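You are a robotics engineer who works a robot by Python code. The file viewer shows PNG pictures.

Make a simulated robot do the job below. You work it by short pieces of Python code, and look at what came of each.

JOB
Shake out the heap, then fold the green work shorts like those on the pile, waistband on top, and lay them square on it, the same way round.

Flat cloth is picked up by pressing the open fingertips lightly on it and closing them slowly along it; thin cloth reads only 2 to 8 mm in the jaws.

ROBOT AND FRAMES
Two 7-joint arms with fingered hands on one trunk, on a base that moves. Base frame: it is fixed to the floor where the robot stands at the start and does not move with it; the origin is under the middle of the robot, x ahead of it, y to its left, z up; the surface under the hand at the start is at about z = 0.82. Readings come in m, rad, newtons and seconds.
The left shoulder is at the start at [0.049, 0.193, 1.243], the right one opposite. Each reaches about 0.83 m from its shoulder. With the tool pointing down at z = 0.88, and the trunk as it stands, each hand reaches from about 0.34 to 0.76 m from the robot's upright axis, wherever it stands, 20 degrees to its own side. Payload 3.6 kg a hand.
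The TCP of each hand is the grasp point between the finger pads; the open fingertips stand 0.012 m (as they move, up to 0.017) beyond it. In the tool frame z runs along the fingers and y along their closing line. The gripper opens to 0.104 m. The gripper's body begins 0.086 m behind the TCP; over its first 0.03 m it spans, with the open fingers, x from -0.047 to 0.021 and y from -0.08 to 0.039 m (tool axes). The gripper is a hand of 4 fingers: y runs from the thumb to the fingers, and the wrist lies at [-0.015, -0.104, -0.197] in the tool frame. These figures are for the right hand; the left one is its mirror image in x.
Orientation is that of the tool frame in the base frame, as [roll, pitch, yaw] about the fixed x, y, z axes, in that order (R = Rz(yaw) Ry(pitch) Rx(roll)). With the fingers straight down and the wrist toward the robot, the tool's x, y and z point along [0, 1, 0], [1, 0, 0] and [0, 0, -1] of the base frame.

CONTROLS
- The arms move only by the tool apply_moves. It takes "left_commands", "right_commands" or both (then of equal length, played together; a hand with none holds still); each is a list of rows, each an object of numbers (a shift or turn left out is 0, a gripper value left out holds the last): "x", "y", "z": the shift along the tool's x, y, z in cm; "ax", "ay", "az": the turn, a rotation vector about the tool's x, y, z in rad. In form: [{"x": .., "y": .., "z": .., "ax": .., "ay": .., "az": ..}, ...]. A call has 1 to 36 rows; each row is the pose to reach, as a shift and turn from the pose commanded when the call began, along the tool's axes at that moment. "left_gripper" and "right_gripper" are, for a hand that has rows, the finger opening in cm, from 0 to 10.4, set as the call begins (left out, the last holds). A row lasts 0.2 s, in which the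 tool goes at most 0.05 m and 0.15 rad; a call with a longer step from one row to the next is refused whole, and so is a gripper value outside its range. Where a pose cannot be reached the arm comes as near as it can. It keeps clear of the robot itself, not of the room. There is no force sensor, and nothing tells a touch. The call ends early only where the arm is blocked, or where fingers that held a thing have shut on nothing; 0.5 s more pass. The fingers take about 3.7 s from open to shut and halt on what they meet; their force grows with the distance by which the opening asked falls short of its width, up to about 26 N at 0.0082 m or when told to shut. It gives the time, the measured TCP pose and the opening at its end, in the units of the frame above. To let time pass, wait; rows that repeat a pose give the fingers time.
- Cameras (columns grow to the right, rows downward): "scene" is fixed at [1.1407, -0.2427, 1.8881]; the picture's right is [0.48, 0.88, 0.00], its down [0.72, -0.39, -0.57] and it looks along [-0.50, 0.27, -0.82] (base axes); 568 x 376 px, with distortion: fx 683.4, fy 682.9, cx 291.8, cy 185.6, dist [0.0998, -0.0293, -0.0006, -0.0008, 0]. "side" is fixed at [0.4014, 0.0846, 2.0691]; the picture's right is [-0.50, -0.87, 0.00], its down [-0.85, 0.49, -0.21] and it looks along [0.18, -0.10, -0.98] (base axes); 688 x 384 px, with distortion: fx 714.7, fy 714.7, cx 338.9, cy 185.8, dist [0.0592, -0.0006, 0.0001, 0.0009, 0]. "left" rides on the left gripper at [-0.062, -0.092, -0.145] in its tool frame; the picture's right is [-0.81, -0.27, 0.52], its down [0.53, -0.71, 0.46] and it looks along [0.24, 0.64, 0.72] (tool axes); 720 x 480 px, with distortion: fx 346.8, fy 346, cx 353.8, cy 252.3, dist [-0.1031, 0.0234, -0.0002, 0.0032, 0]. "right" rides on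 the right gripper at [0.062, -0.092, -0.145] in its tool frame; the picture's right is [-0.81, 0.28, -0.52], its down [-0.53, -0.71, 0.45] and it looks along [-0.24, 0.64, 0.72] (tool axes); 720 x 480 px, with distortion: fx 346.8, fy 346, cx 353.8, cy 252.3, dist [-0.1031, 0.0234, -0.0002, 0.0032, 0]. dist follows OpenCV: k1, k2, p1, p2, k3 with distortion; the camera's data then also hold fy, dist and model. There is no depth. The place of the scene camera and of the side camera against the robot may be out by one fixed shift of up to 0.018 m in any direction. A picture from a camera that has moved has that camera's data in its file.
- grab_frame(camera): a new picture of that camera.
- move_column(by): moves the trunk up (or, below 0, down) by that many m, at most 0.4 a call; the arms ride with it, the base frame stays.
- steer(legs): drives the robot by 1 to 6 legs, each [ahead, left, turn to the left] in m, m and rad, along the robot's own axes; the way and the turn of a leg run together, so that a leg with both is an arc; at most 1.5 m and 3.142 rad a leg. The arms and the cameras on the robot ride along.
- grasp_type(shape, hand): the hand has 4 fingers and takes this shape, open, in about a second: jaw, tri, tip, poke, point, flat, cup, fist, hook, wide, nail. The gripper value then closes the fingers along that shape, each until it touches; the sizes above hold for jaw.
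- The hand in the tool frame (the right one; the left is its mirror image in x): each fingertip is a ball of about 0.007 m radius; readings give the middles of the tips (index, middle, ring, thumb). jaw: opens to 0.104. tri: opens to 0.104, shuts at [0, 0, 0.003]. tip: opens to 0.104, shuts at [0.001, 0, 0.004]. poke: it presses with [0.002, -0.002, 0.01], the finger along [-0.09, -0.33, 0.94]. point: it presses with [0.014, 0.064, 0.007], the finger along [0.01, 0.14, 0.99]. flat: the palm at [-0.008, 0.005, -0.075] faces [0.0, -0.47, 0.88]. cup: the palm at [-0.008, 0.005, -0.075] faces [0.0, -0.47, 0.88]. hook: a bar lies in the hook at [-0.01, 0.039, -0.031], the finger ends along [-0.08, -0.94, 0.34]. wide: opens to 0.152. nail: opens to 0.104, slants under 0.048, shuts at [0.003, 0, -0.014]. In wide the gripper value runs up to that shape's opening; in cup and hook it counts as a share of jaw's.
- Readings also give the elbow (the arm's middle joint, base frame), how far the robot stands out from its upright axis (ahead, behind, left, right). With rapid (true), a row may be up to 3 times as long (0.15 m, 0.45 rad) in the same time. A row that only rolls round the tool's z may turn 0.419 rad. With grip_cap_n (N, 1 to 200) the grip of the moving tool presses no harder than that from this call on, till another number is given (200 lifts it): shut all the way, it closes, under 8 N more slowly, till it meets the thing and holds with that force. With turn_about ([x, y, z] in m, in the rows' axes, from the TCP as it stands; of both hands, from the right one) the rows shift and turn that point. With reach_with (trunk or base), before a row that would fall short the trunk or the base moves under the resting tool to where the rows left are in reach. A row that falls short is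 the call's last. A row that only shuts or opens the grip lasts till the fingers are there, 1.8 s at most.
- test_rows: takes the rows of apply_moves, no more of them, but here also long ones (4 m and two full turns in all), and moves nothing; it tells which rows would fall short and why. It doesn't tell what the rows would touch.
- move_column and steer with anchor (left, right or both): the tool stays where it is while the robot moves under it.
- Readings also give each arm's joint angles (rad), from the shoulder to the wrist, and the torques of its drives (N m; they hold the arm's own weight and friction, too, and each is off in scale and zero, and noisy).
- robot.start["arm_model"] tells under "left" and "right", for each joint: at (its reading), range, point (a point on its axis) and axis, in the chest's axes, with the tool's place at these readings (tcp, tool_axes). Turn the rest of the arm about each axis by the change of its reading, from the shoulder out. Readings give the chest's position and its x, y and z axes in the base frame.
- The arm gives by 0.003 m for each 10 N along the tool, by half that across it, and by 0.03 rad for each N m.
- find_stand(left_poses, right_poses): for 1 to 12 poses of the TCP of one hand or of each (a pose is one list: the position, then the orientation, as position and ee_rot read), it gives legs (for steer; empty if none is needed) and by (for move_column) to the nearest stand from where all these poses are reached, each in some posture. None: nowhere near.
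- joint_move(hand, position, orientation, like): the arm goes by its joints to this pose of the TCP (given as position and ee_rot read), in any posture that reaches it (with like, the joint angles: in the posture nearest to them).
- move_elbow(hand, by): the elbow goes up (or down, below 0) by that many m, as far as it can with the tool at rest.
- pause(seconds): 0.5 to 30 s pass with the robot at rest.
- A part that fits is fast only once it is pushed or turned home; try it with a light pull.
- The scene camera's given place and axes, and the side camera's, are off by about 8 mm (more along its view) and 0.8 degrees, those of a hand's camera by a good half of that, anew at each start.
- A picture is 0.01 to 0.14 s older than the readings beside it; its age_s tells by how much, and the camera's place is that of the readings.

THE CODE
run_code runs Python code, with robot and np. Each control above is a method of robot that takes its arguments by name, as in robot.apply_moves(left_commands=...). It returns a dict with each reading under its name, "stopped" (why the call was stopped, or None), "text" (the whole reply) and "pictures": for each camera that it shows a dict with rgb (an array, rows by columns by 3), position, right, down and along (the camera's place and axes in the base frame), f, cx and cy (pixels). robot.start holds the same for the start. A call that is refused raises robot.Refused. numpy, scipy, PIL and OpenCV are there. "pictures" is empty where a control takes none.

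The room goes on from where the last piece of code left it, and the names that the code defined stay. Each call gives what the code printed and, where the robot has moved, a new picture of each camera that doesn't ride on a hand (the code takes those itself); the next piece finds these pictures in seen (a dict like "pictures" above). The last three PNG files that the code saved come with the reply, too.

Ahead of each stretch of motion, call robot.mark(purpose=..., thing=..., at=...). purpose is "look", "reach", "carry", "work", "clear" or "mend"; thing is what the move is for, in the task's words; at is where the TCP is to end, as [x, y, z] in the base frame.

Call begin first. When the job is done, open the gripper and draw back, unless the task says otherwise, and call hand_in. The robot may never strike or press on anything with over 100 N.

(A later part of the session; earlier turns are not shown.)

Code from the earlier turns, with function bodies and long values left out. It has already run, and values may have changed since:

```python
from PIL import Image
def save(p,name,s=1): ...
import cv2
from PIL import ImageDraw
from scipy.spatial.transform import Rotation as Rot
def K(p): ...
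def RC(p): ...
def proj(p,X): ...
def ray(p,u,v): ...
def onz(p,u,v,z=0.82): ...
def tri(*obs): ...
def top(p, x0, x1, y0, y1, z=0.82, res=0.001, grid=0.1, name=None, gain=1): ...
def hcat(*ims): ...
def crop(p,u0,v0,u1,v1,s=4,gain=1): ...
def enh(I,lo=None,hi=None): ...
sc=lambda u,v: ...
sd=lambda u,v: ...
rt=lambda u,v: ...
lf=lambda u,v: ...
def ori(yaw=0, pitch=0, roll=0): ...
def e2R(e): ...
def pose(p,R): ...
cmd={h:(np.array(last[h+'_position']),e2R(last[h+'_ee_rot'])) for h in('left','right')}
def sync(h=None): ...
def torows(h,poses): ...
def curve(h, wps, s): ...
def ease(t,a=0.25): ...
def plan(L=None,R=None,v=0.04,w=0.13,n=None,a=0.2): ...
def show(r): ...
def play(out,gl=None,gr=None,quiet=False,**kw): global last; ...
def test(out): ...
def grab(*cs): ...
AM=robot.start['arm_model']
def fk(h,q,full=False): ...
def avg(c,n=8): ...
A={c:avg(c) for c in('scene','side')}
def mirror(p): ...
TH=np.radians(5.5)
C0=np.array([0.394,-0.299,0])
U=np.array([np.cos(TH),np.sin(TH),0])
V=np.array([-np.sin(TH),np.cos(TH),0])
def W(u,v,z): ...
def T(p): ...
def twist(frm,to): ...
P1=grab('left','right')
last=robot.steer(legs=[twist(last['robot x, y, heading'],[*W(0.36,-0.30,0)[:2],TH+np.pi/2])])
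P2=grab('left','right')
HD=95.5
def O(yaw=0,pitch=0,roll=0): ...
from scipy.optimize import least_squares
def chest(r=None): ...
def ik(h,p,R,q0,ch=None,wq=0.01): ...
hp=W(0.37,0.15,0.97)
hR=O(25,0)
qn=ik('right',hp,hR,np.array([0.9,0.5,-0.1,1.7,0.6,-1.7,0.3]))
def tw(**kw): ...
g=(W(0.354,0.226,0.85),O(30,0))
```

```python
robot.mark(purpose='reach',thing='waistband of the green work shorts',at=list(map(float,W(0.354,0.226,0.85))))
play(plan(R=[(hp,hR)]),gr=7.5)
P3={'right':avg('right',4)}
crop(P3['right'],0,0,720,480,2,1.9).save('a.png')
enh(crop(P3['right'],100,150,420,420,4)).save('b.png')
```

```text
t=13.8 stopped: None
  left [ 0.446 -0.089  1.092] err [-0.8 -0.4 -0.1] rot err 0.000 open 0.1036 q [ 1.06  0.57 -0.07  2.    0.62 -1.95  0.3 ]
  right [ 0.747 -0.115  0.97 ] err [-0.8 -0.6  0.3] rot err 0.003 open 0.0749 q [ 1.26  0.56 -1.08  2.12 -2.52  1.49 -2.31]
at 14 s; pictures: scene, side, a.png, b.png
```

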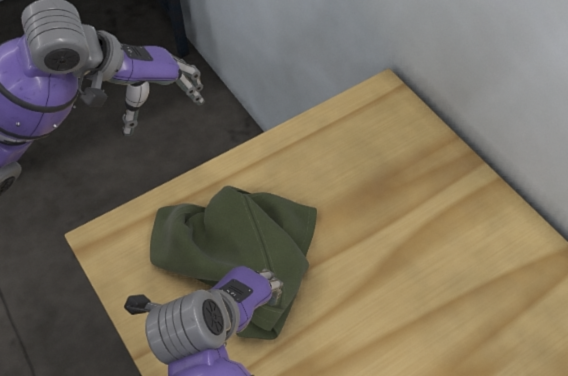

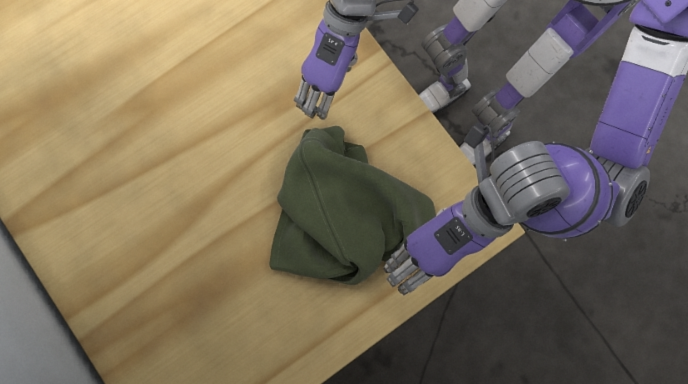

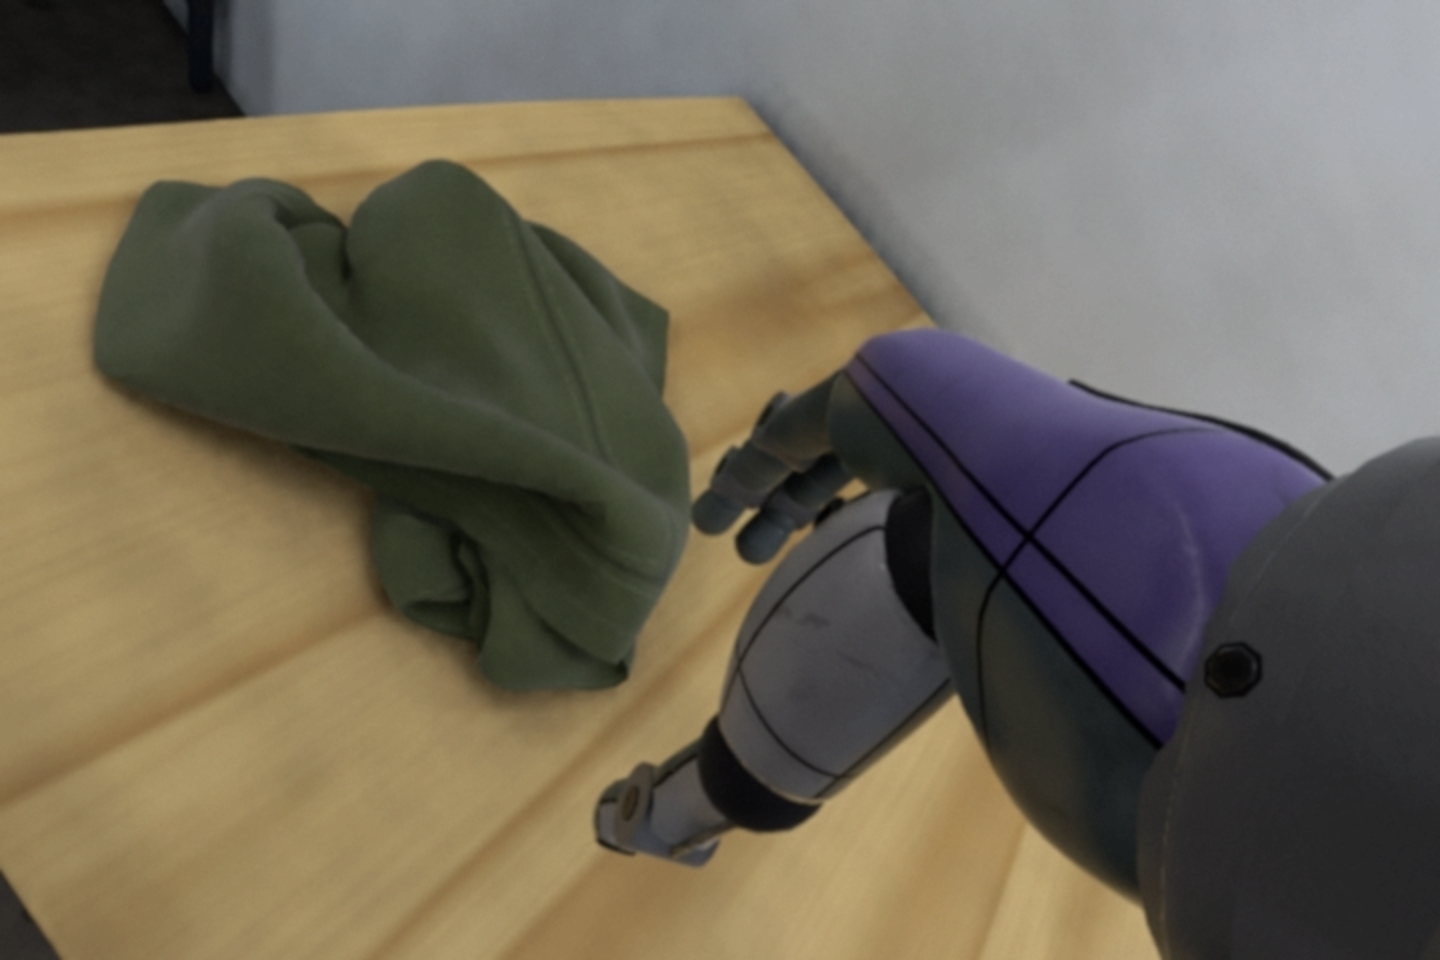

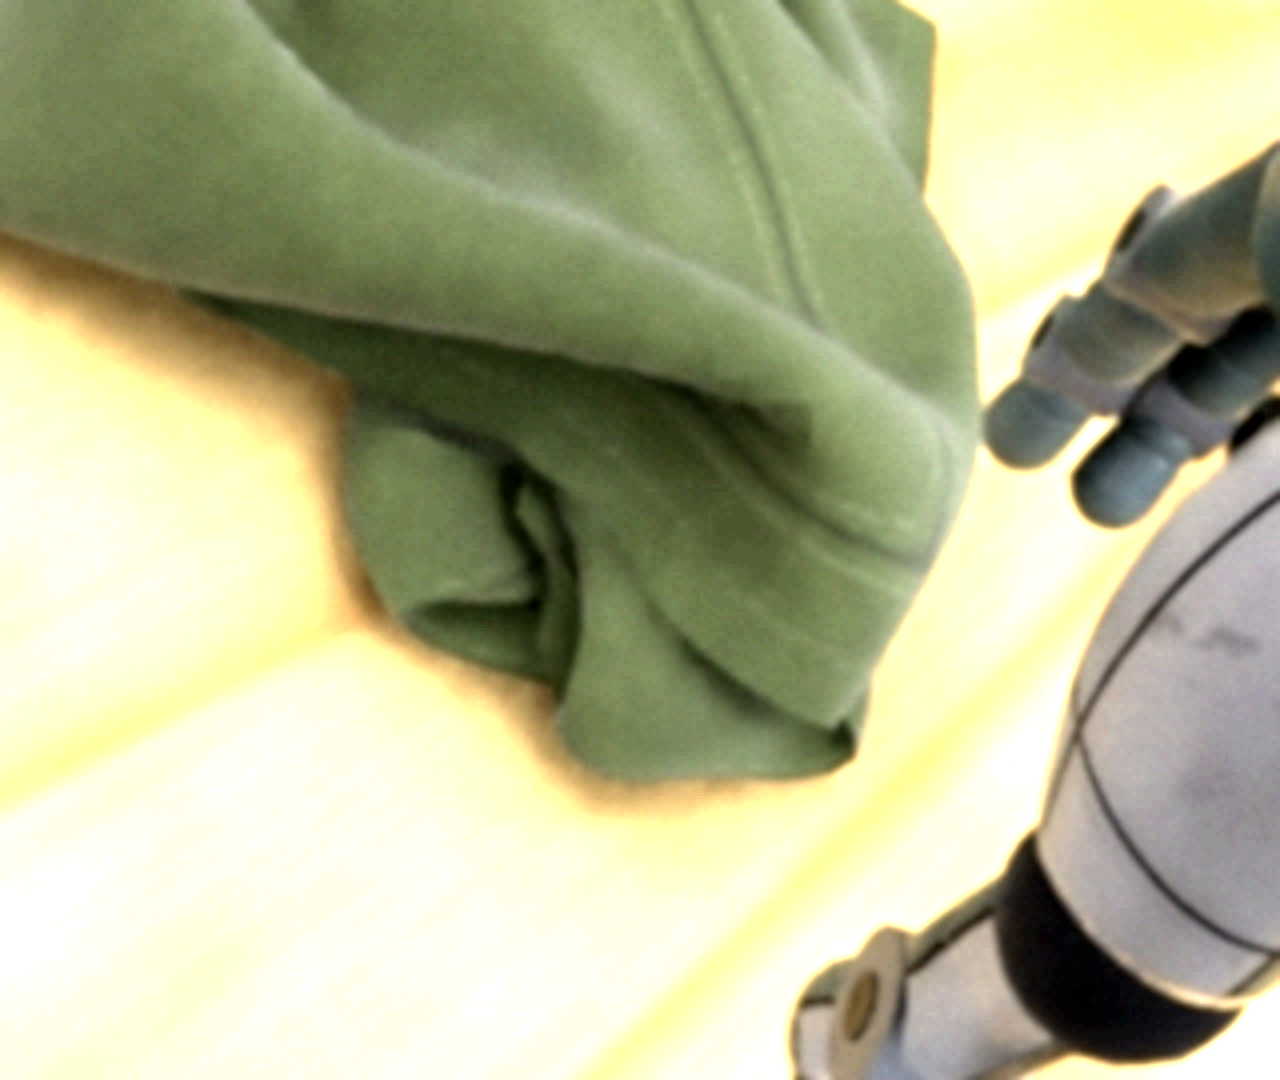

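```python
r3=lambda u,v:(P3['right'],100+u/4-0.375,150+v/4-0.375)
r2=lambda u,v:(P2['right'],u/2-0.25,v/2-0.25)
def tt(name,*o):
    X,e=tri(*o); print(name,T(X),np.round(np.array(e)*1000,1)); return X
tt('seam/band',sc(728,686),sd(238,158),r3(925,560),r2(214,462))
tt('band top at fold',sc(682,802),sd(295,95),r3(835,725),r2(205,538))
tt('low corner',sc(712,835),sd(252,103),r3(853,758),r2(224,552))
tt('low corner2',sc(508,825),sd(425,85),r3(580,765),r2(85,580))
tt('curl',sc(410,735),sd(535,178),r3(402,615))
tt('hem',sc(906,192),sd(78,795),r3(933,25),r2(215,220))
print(last['right_fingertips'])
def topT(p,u0,u1,v0,v1,z=0.82,res=0.001,grid=0.1,name=None,gain=1,pts=()):
    us=np.arange(u0,u1,res); vs=np.arange(v1,v0,-res)
    VV,UU=np.meshgrid(vs,us,indexing='ij')
    X=C0+UU.ravel()[:,None]*U+VV.ravel()[:,None]*V+np.array([0,0,z])
    uv=proj(p,X).astype(np.float32)
    im=cv2.remap(p['rgb'],uv[:,0].reshape(UU.shape),uv[:,1].reshape(UU.shape),cv2.INTER_CUBIC)
    if gain!=1: im=np.clip(im.astype(float)*gain,0,255).astype(np.uint8)
    I=Image.fromarray(im); D=ImageDraw.Draw(I,'RGBA')
    if grid:
        for g in np.arange(np.ceil(v0/grid)*grid,v1,grid):
            r=(v1-g)/res; D.line([(0,r),(I.width,r)],fill=(255,255,255,50)); D.text((2,r+1),'v%.2f'%g,fill=(255,0,0))
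        for g in np.arange(np.ceil(u0/grid)*grid,u1,grid):
            c=(g-u0)/res; D.line([(c,0),(c,I.height)],fill=(255,255,255,50)); D.text((c+2,2),'u%.2f'%g,fill=(255,0,0))
    for q in pts:
        c,r=(q[0]-u0)/res,(v1-q[1])/res; D.ellipse([c-3,r-3,c+3,r+3],outline=(255,0,0))
    if name: I.save(name)
    return I
hcat(topT(A['side'],0.22,0.44,0.1,0.34,z=0.85,res=0.0003,grid=0.02,gain=1.7),topT(P3['right'],0.22,0.44,0.1,0.34,z=0.85,res=0.0003,grid=0.02,gain=2.8)).save('a.png')
```

```text
seam/band [0.349 0.233 0.86 ] [2.3 8.  1.8 4.3]
band top at fold [0.365 0.202 0.836] [2.  4.8 1.7 3. ]
low corner [0.375 0.21  0.818] [3.1 9.3 1.1 6.4]
low corner2 [0.339 0.155 0.831] [ 2.6 12.6  4.7  6.9]
curl [0.292 0.145 0.823] [3.9 7.6 4.3]
hem [0.205 0.407 0.819] [2.2 6.  1.9 2.4]
[[0.006, 0.0449, 0.0044], [-0.0111, 0.0449, 0.0042], [-0.027, 0.0451, 0.0003], [-0.0004, -0.045, 0.0028]]
at 14 s; pictures: a.png
```

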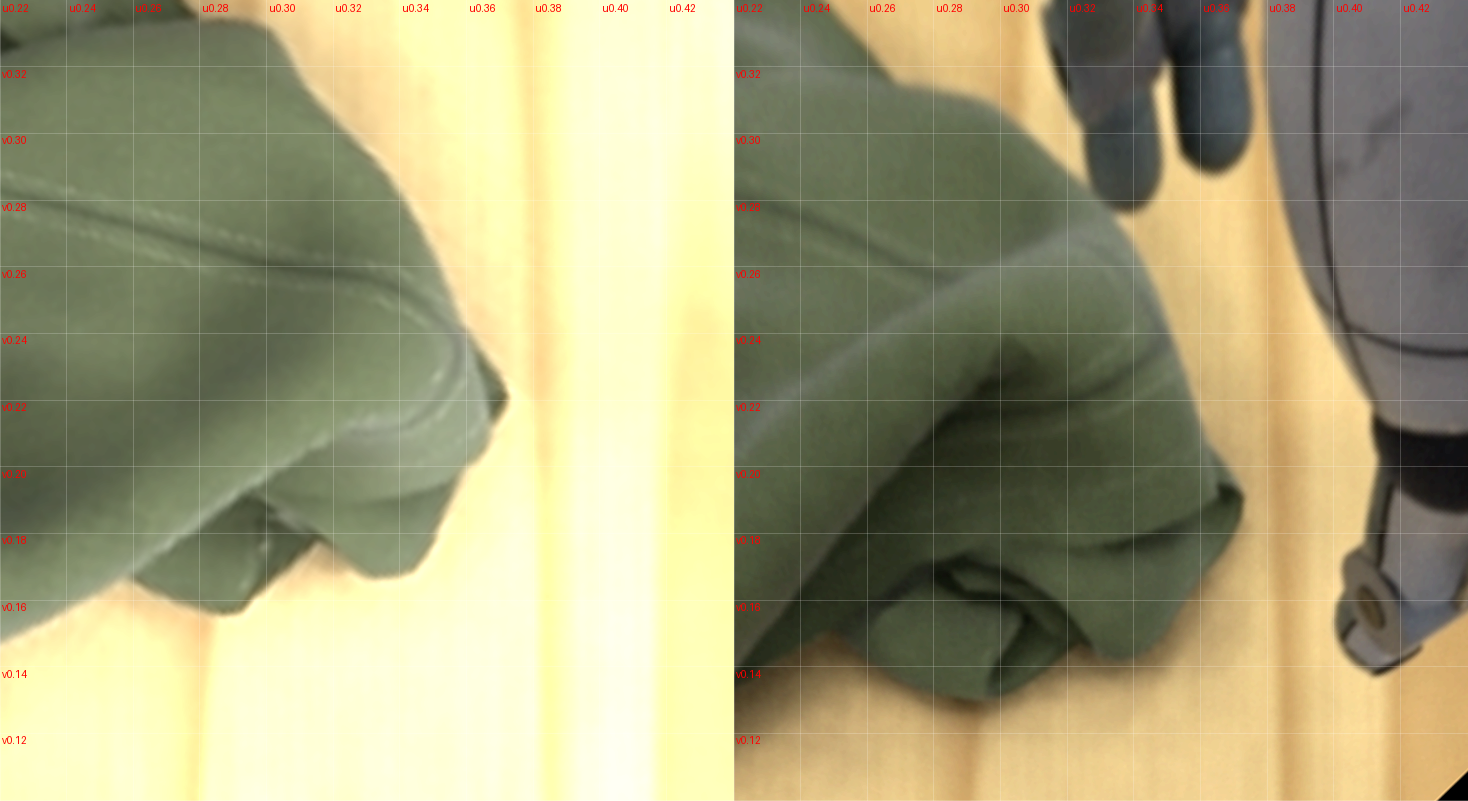

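```python
def hold(hs,n=1): return {h:[cmd[h]]*n for h in hs}
gR=O(38,0)
play(plan(R=[(W(0.348,0.195,0.89),gR),(W(0.345,0.2,0.834),gR)],v=0.03))
Q=grab('right'); crop(Q['right'],100,100,600,480,2,1.9).save('a.png')
play(hold(['right'],2),gr=0)
print(last['right_fingertips'])
Q=grab('right'); crop(Q['right'],100,100,600,480,2,1.9).save('b.png')
```

```text
t=15.7 stopped: None
  left [ 0.446 -0.09   1.092] err [-0.5 -1.4  0.1] rot err 0.000 open 0.1036 q [ 1.06  0.57 -0.07  2.    0.62 -1.95  0.3 ]
  right [ 0.716 -0.067  0.84 ] err [-1.9  0.2  6.4] rot err 0.020 open 0.076 q [ 1.17  0.47 -1.21  1.65 -2.52  0.97 -2.66]
t=21.2 stopped: None
  left [ 0.446 -0.09   1.093] err [-0.7 -1.1  0.3] rot err 0.000 open 0.1036 q [ 1.06  0.57 -0.07  2.    0.62 -1.95  0.3 ]
  right [ 0.716 -0.065  0.841] err [-1.9  1.5  7. ] rot err 0.021 open 0.0159 q [ 1.17  0.47 -1.21  1.65 -2.52  0.97 -2.66]
[[0.0064, 0.032, 0.0041], [-0.0109, 0.0297, 0.0027], [-0.0279, 0.024, -0.0009], [0.0011, 0.0126, -0.0026]]
at 21 s; pictures: scene, side, a.png, b.png
```

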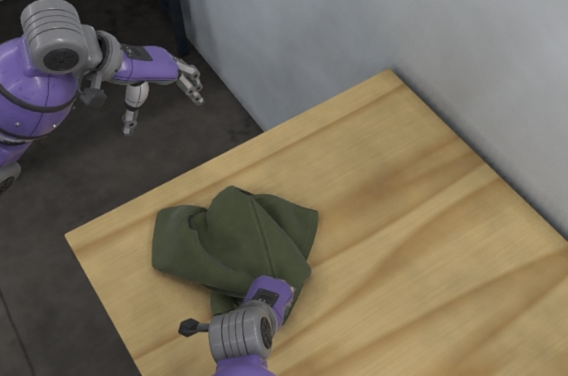

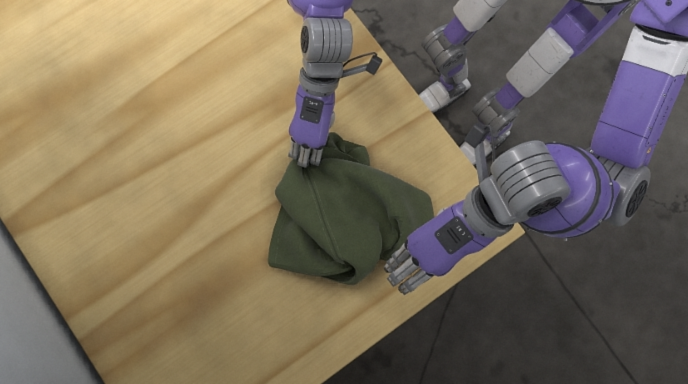

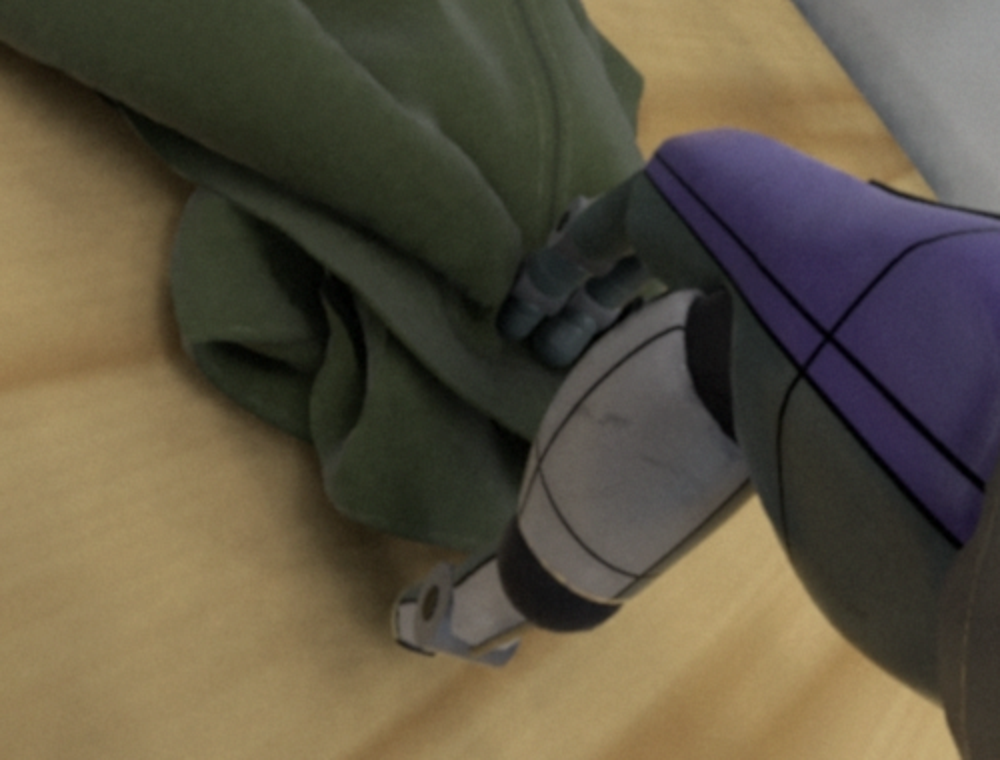

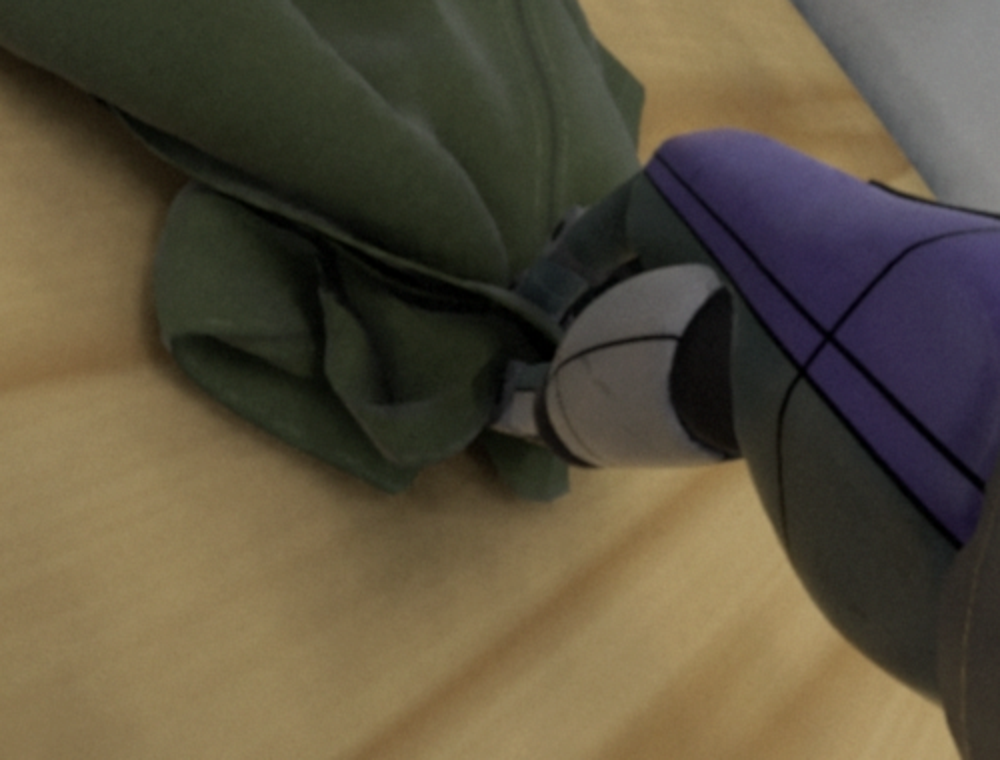

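```python
robot.mark(purpose='work',thing='shake out the heap: lift the shorts by the waistband',at=list(map(float,W(0.40,0.27,1.42))))
pl=plan(R=[(W(0.345,0.21,0.95),O(36,3)),(W(0.37,0.25,1.2),O(30,30)),(W(0.40,0.27,1.42),O(25,55))],
        L=[(W(0.07,0.19,1.10),O(-8,5)),(W(0.08,0.17,1.16),O(-30,25)),(W(0.09,0.16,1.2),O(-55,40))],v=0.035)
test(pl)
play(pl)
Q=grab('right','left'); crop(Q['right'],0,0,720,480,2,1.9).save('a.png');crop(Q['left'],0,0,720,480,2,1.3).save('b.png')
```

```text
every row is in reach
left fingertips at the last pose, as now bent (base frame): [[0.507, -0.106, 1.235], [0.497, -0.092, 1.235], [0.484, -0.08, 1.239], [0.434, -0.16, 1.16]]
right fingertips at the last pose, as now bent (base frame): [[0.749, 0.024, 1.444], [0.765, 0.031, 1.441], [0.783, 0.033, 1.44], [0.761, 0.012, 1.432]]
t=26.0 stopped: None
  left [ 0.467 -0.131  1.2  ] err [-1.   0.2  0.2] rot err 0.005 open 0.1036 q [ 0.89  0.68  0.38  1.88  1.7  -1.53 -0.5 ]
  right [0.765 0.008 1.42 ] err [-0.8 -0.1  0.3] rot err 0.005 open 0.014 q [ 1.81  0.55 -0.66  1.93 -2.48  1.17 -2.47]
at 26 s; pictures: scene, side, a.png, b.png
```

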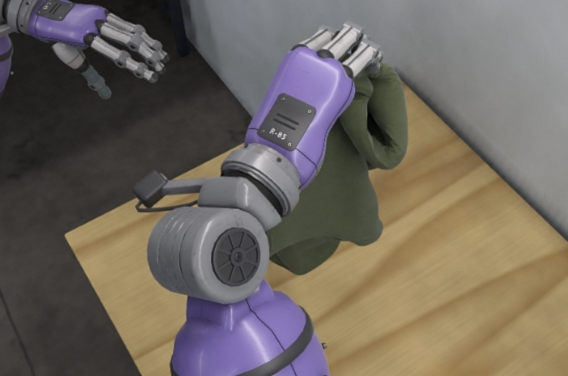

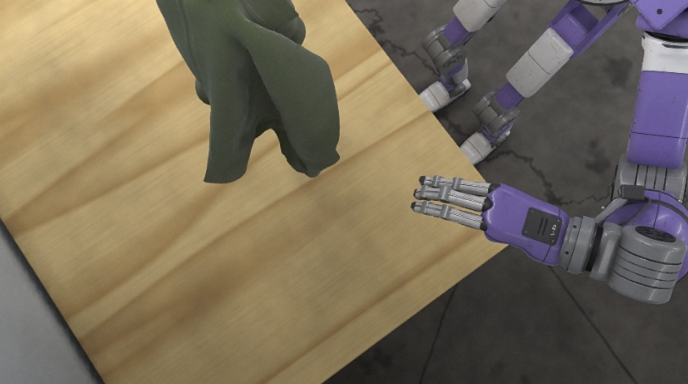

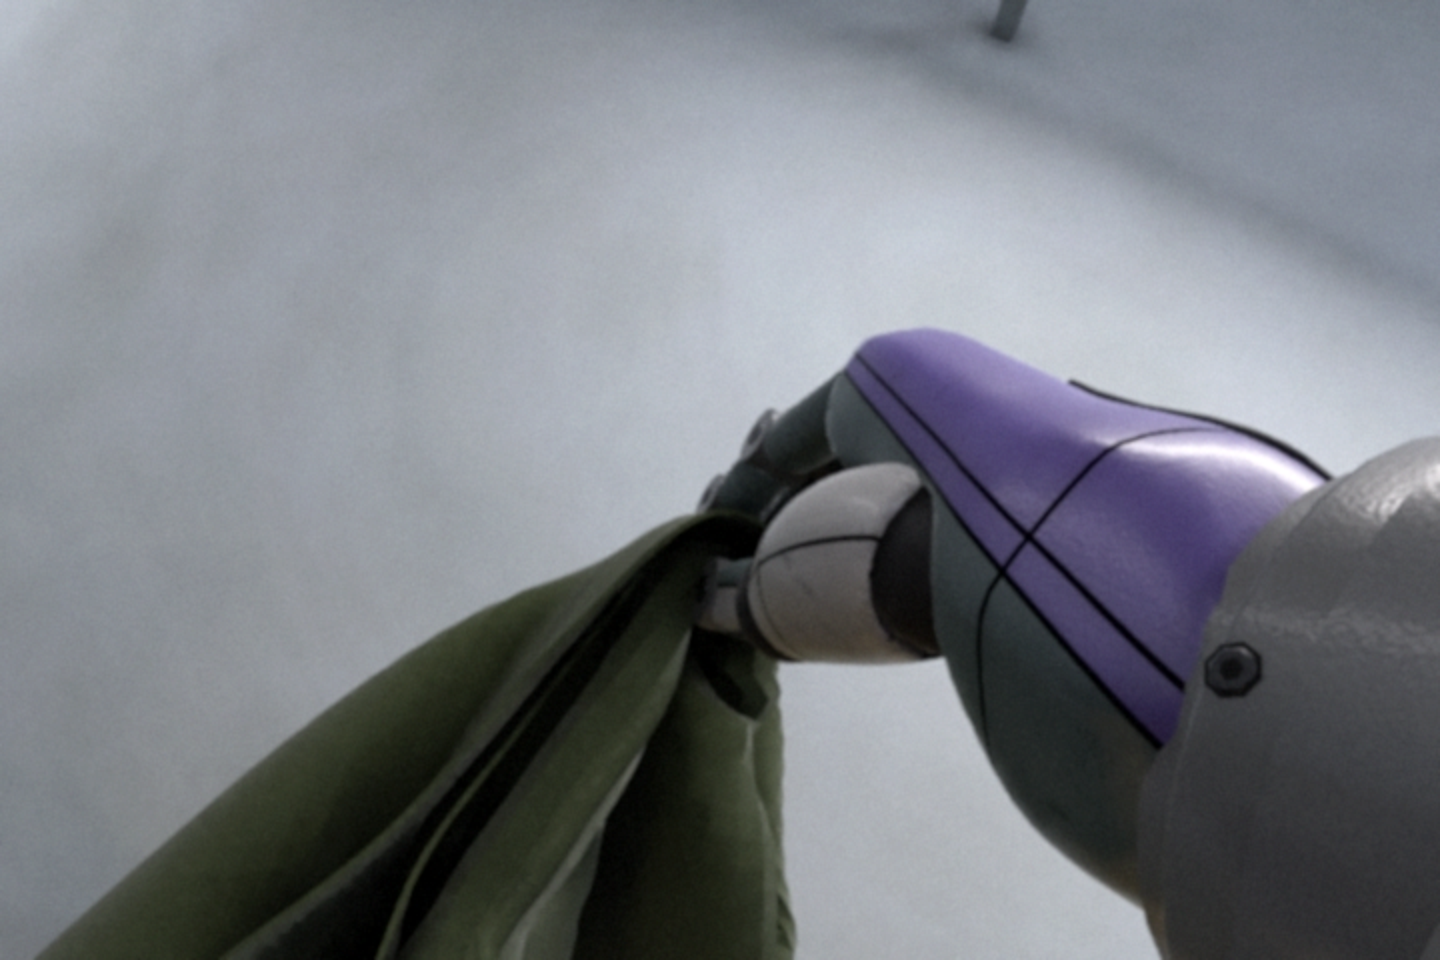

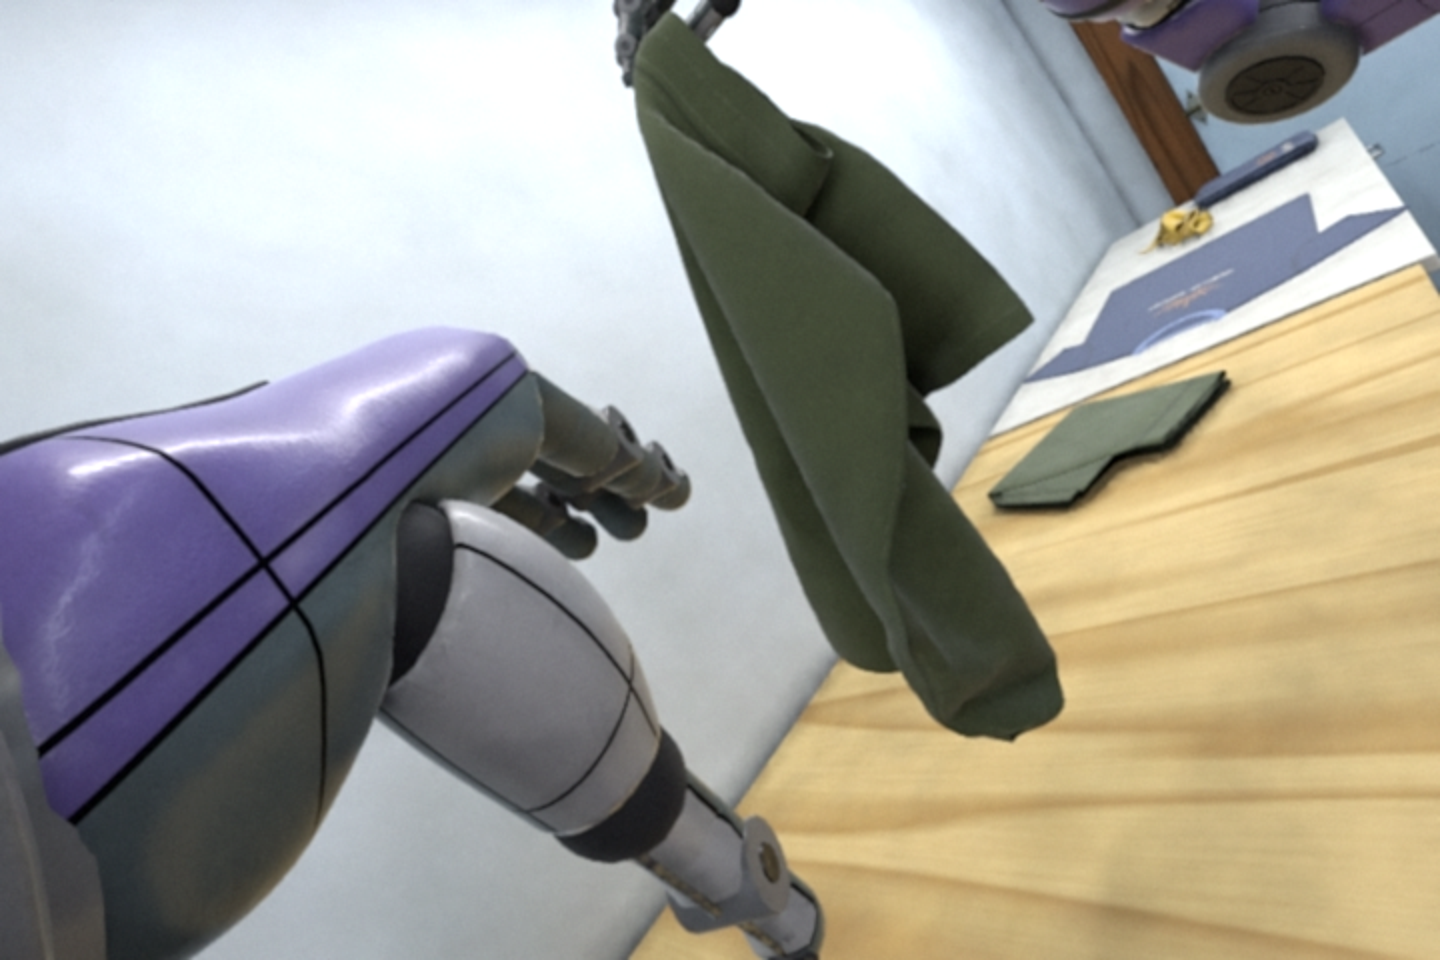

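```python
Q={c:avg(c,4) for c in('left','right','scene','side')}
def gam(I,g=0.6,k=1.0):
    a=np.array(I).astype(float)/255; return Image.fromarray((np.clip(a*k,0,1)**g*255).astype(np.uint8))
gam(crop(Q['left'],290,0,560,390,3),0.8,2.2).save('a.png')
hcat(gam(crop(Q['scene'],260,10,430,290,4),0.8,1.8),gam(crop(Q['side'],140,0,360,200,4),0.8,1.8)).save('b.png')
gam(crop(Q['left'],300,0,460,140,7),0.8,2.4).save('c.png')
```

```text
at 32 s; pictures: a.png, b.png, c.png
```

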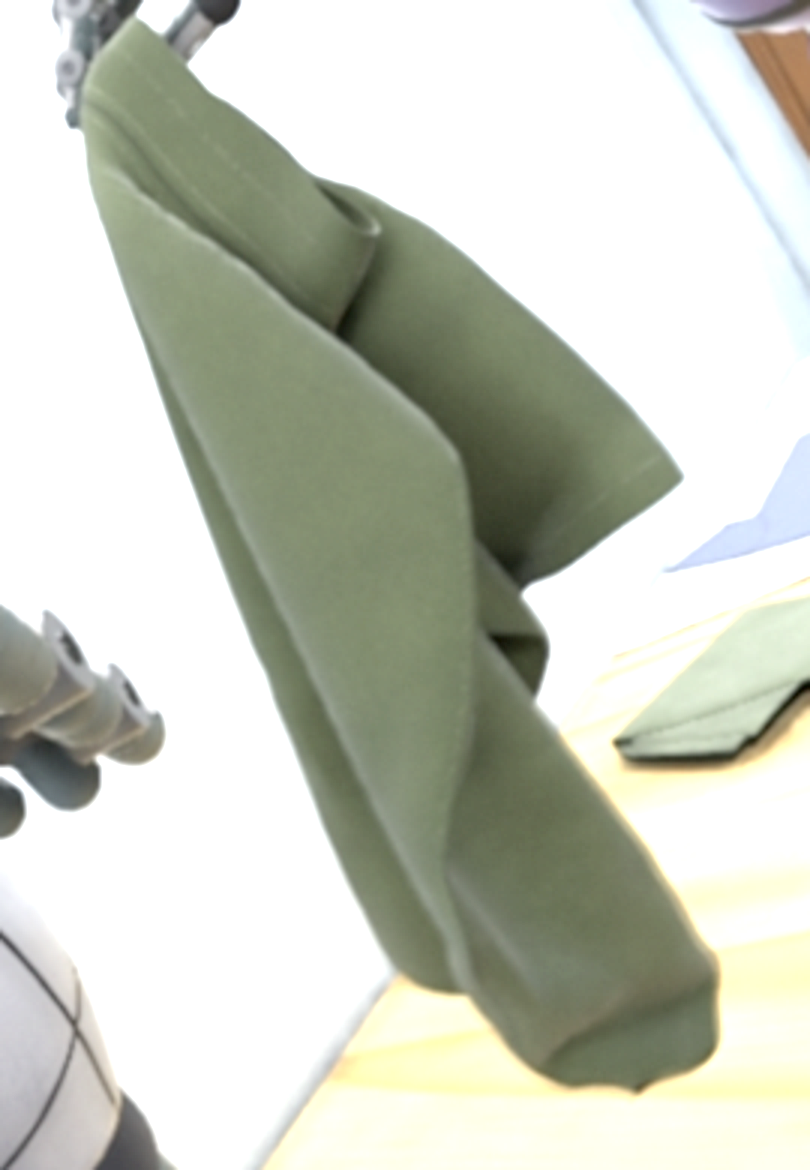

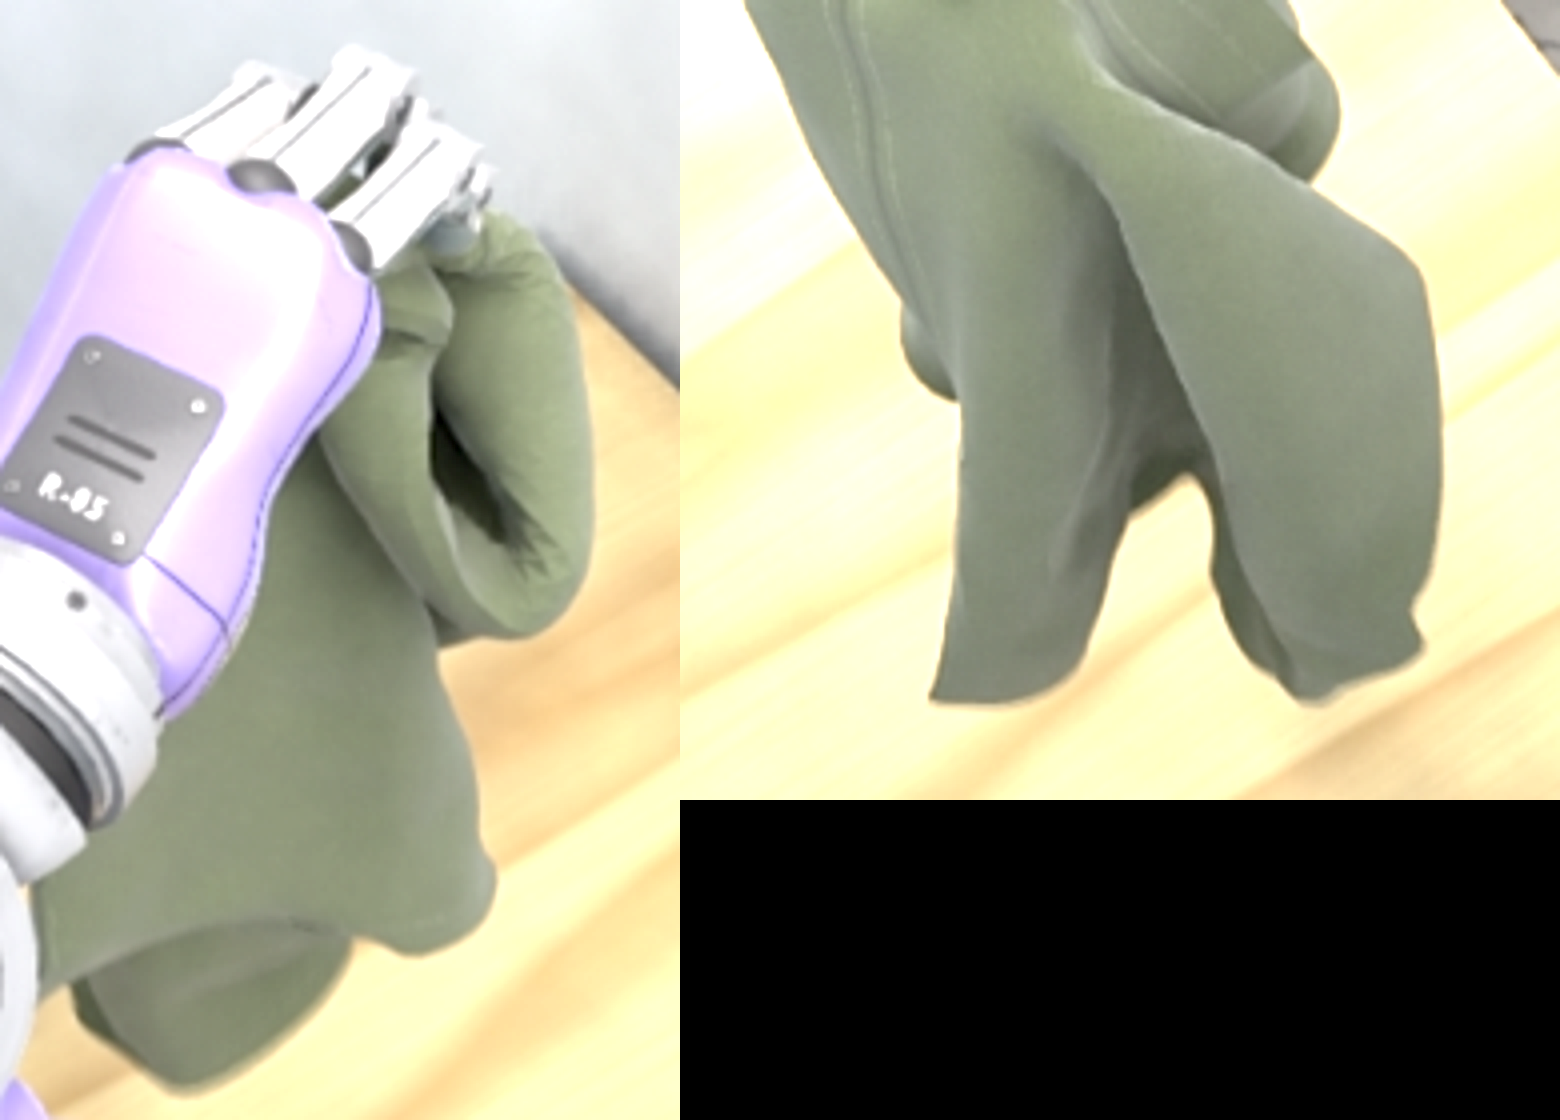

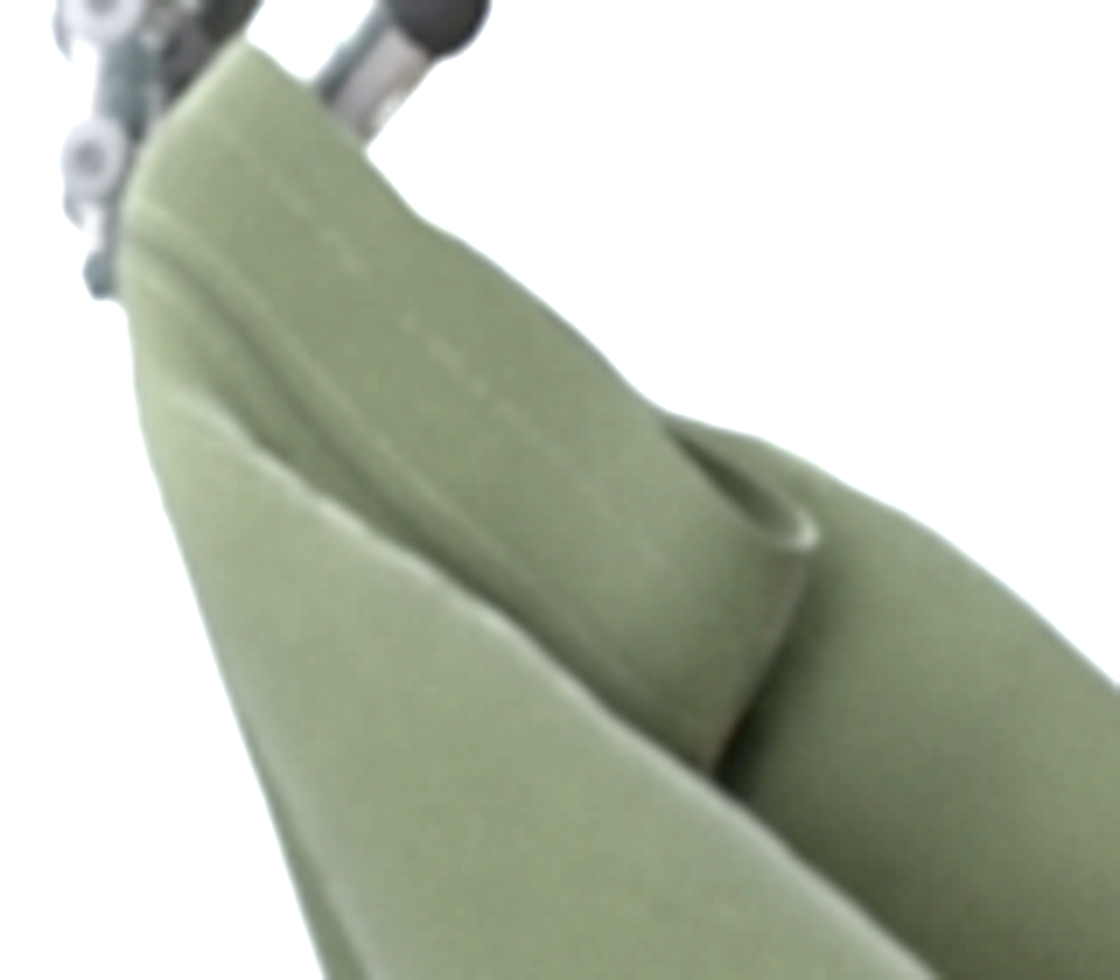

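```python
def epi(src,pts,dst,s=2,zr=(0.15,1.5),g=1.6):
    I=gam(crop(dst,0,0,dst['rgb'].shape[1],dst['rgb'].shape[0],s),0.8,g); D=ImageDraw.Draw(I)
    cols=['red','blue','magenta','cyan','white','orange','black']
    for k,(u,v) in enumerate(pts):
        d=ray(src,u,v); ts=np.arange(zr[0],zr[1],0.01); X=src['position']+ts[:,None]*d; uv=proj(dst,X)
        ok=uv[:,0]>-1000
        D.line([tuple((a+0.5)*s) for a in uv[ok]],fill=cols[k%7])
        for i in range(0,len(ts),5):
            if ok[i]: D.text(tuple((uv[i]+0.5)*s),'%.2f'%ts[i],fill=cols[k%7])
    return I
la=lambda u,v:(290+u/3,v/3)
pts=[la(682,478),la(378,228),la(460,465),la(640,1090),la(440,990),la(547,650)]
epi(Q['left'],pts,Q['side'],zr=(0.2,0.75)).save('a.png'); epi(Q['left'],pts,Q['scene'],zr=(0.2,0.75)).save('b.png')
for u,v in pts: print([T(Q['left']['position']+t*ray(Q['left'],u,v)) for t in(0.3,0.4,0.5)])
```

```text
[array([0.269, 0.117, 1.2  ]), array([0.362, 0.15 , 1.183]), array([0.454, 0.184, 1.166])]
[array([0.259, 0.144, 1.298]), array([0.348, 0.187, 1.313]), array([0.437, 0.23 , 1.328])]
[array([0.254, 0.159, 1.234]), array([0.342, 0.208, 1.229]), array([0.429, 0.256, 1.223])]
[array([0.182, 0.169, 1.078]), array([0.245, 0.221, 1.02 ]), array([0.308, 0.272, 0.962])]
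[array([0.18 , 0.208, 1.12 ]), array([0.243, 0.272, 1.076]), array([0.306, 0.336, 1.032])]
[array([0.244, 0.161, 1.18 ]), array([0.327, 0.21 , 1.155]), array([0.411, 0.259, 1.131])]
at 32 s; pictures: a.png, b.png
```

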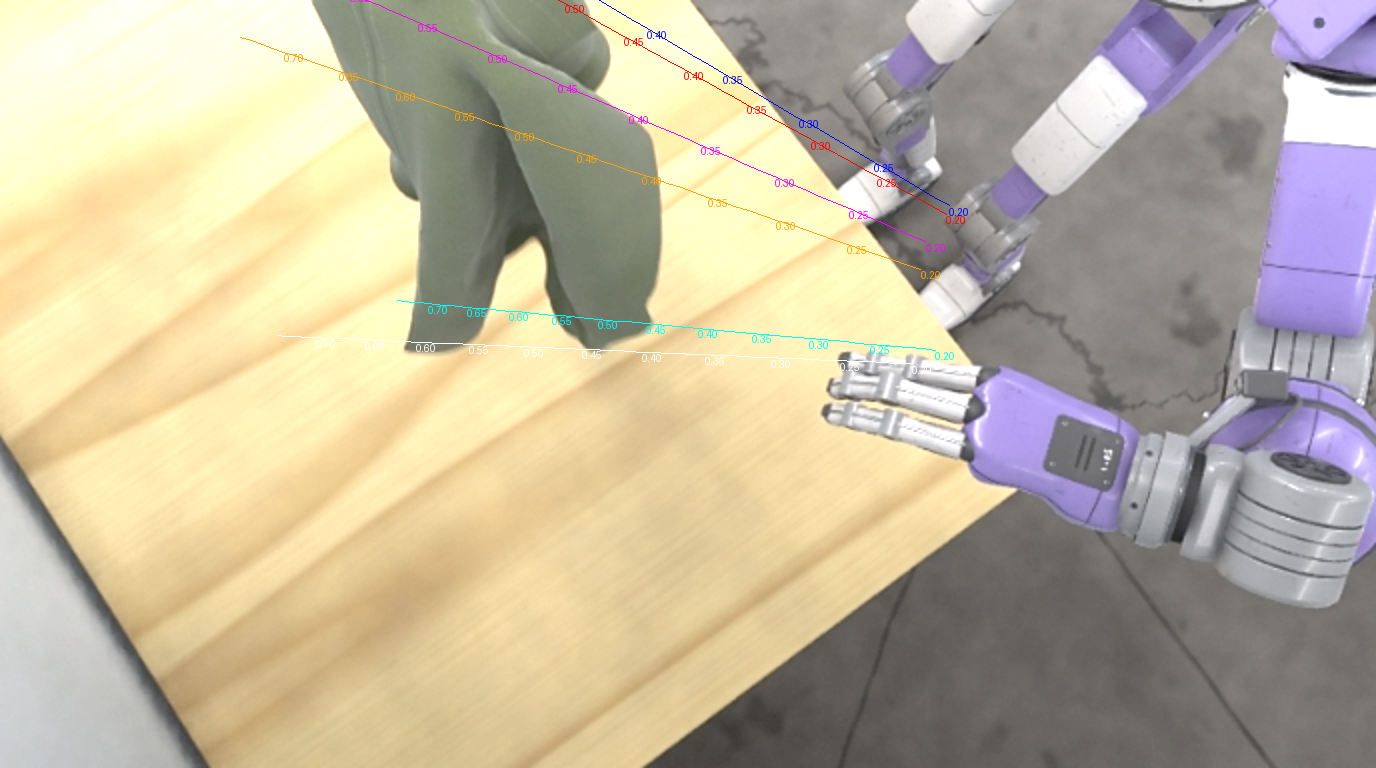

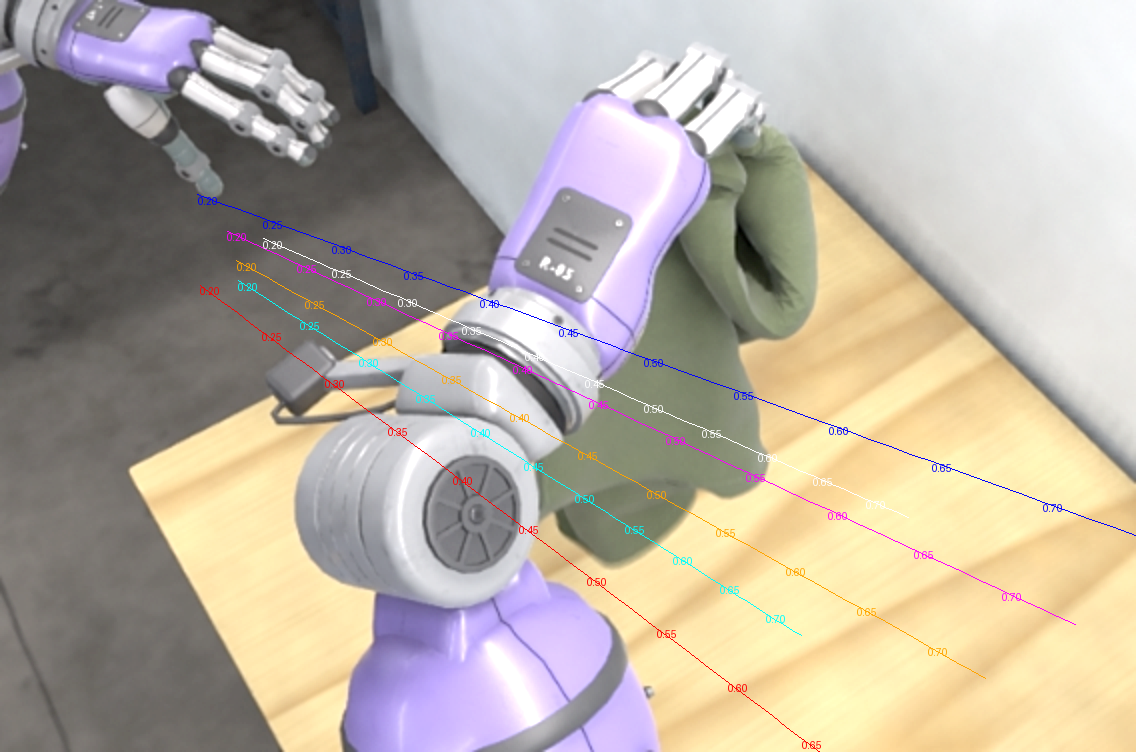

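```python
lc=lambda u,v:(Q['left'],300+u/7-0.43,v/7-0.43)
sb=lambda u,v:(Q['side'],140+(u-680)/4-0.375,v/4-0.375)
tt('band seam at turn',lc(715,745),sb(1222,120))
tt('band top at turn',lc(812,540),sb(1312,58))
tt('hip bulge',(Q['left'],*la(460,465)),sb(1418,268))
gam(crop(Q['side'],215,0,335,70,10),0.8,1.8).save('a.png')
gam(crop(Q['right'],0,230,420,480,3),0.7,3).save('b.png')
for nm,p in(('top',(0.365,0.2,1.32)),): print(proj(Q['right'],W(*p)))
```

```text
band seam at turn [0.371 0.237 1.301] [3.4 3.4]
band top at turn [0.367 0.205 1.314] [6.9 6.9]
hip bulge [0.325 0.202 1.229] [3.3 3.3]
[[100.19  512.405]]
at 32 s; pictures: a.png, b.png
```

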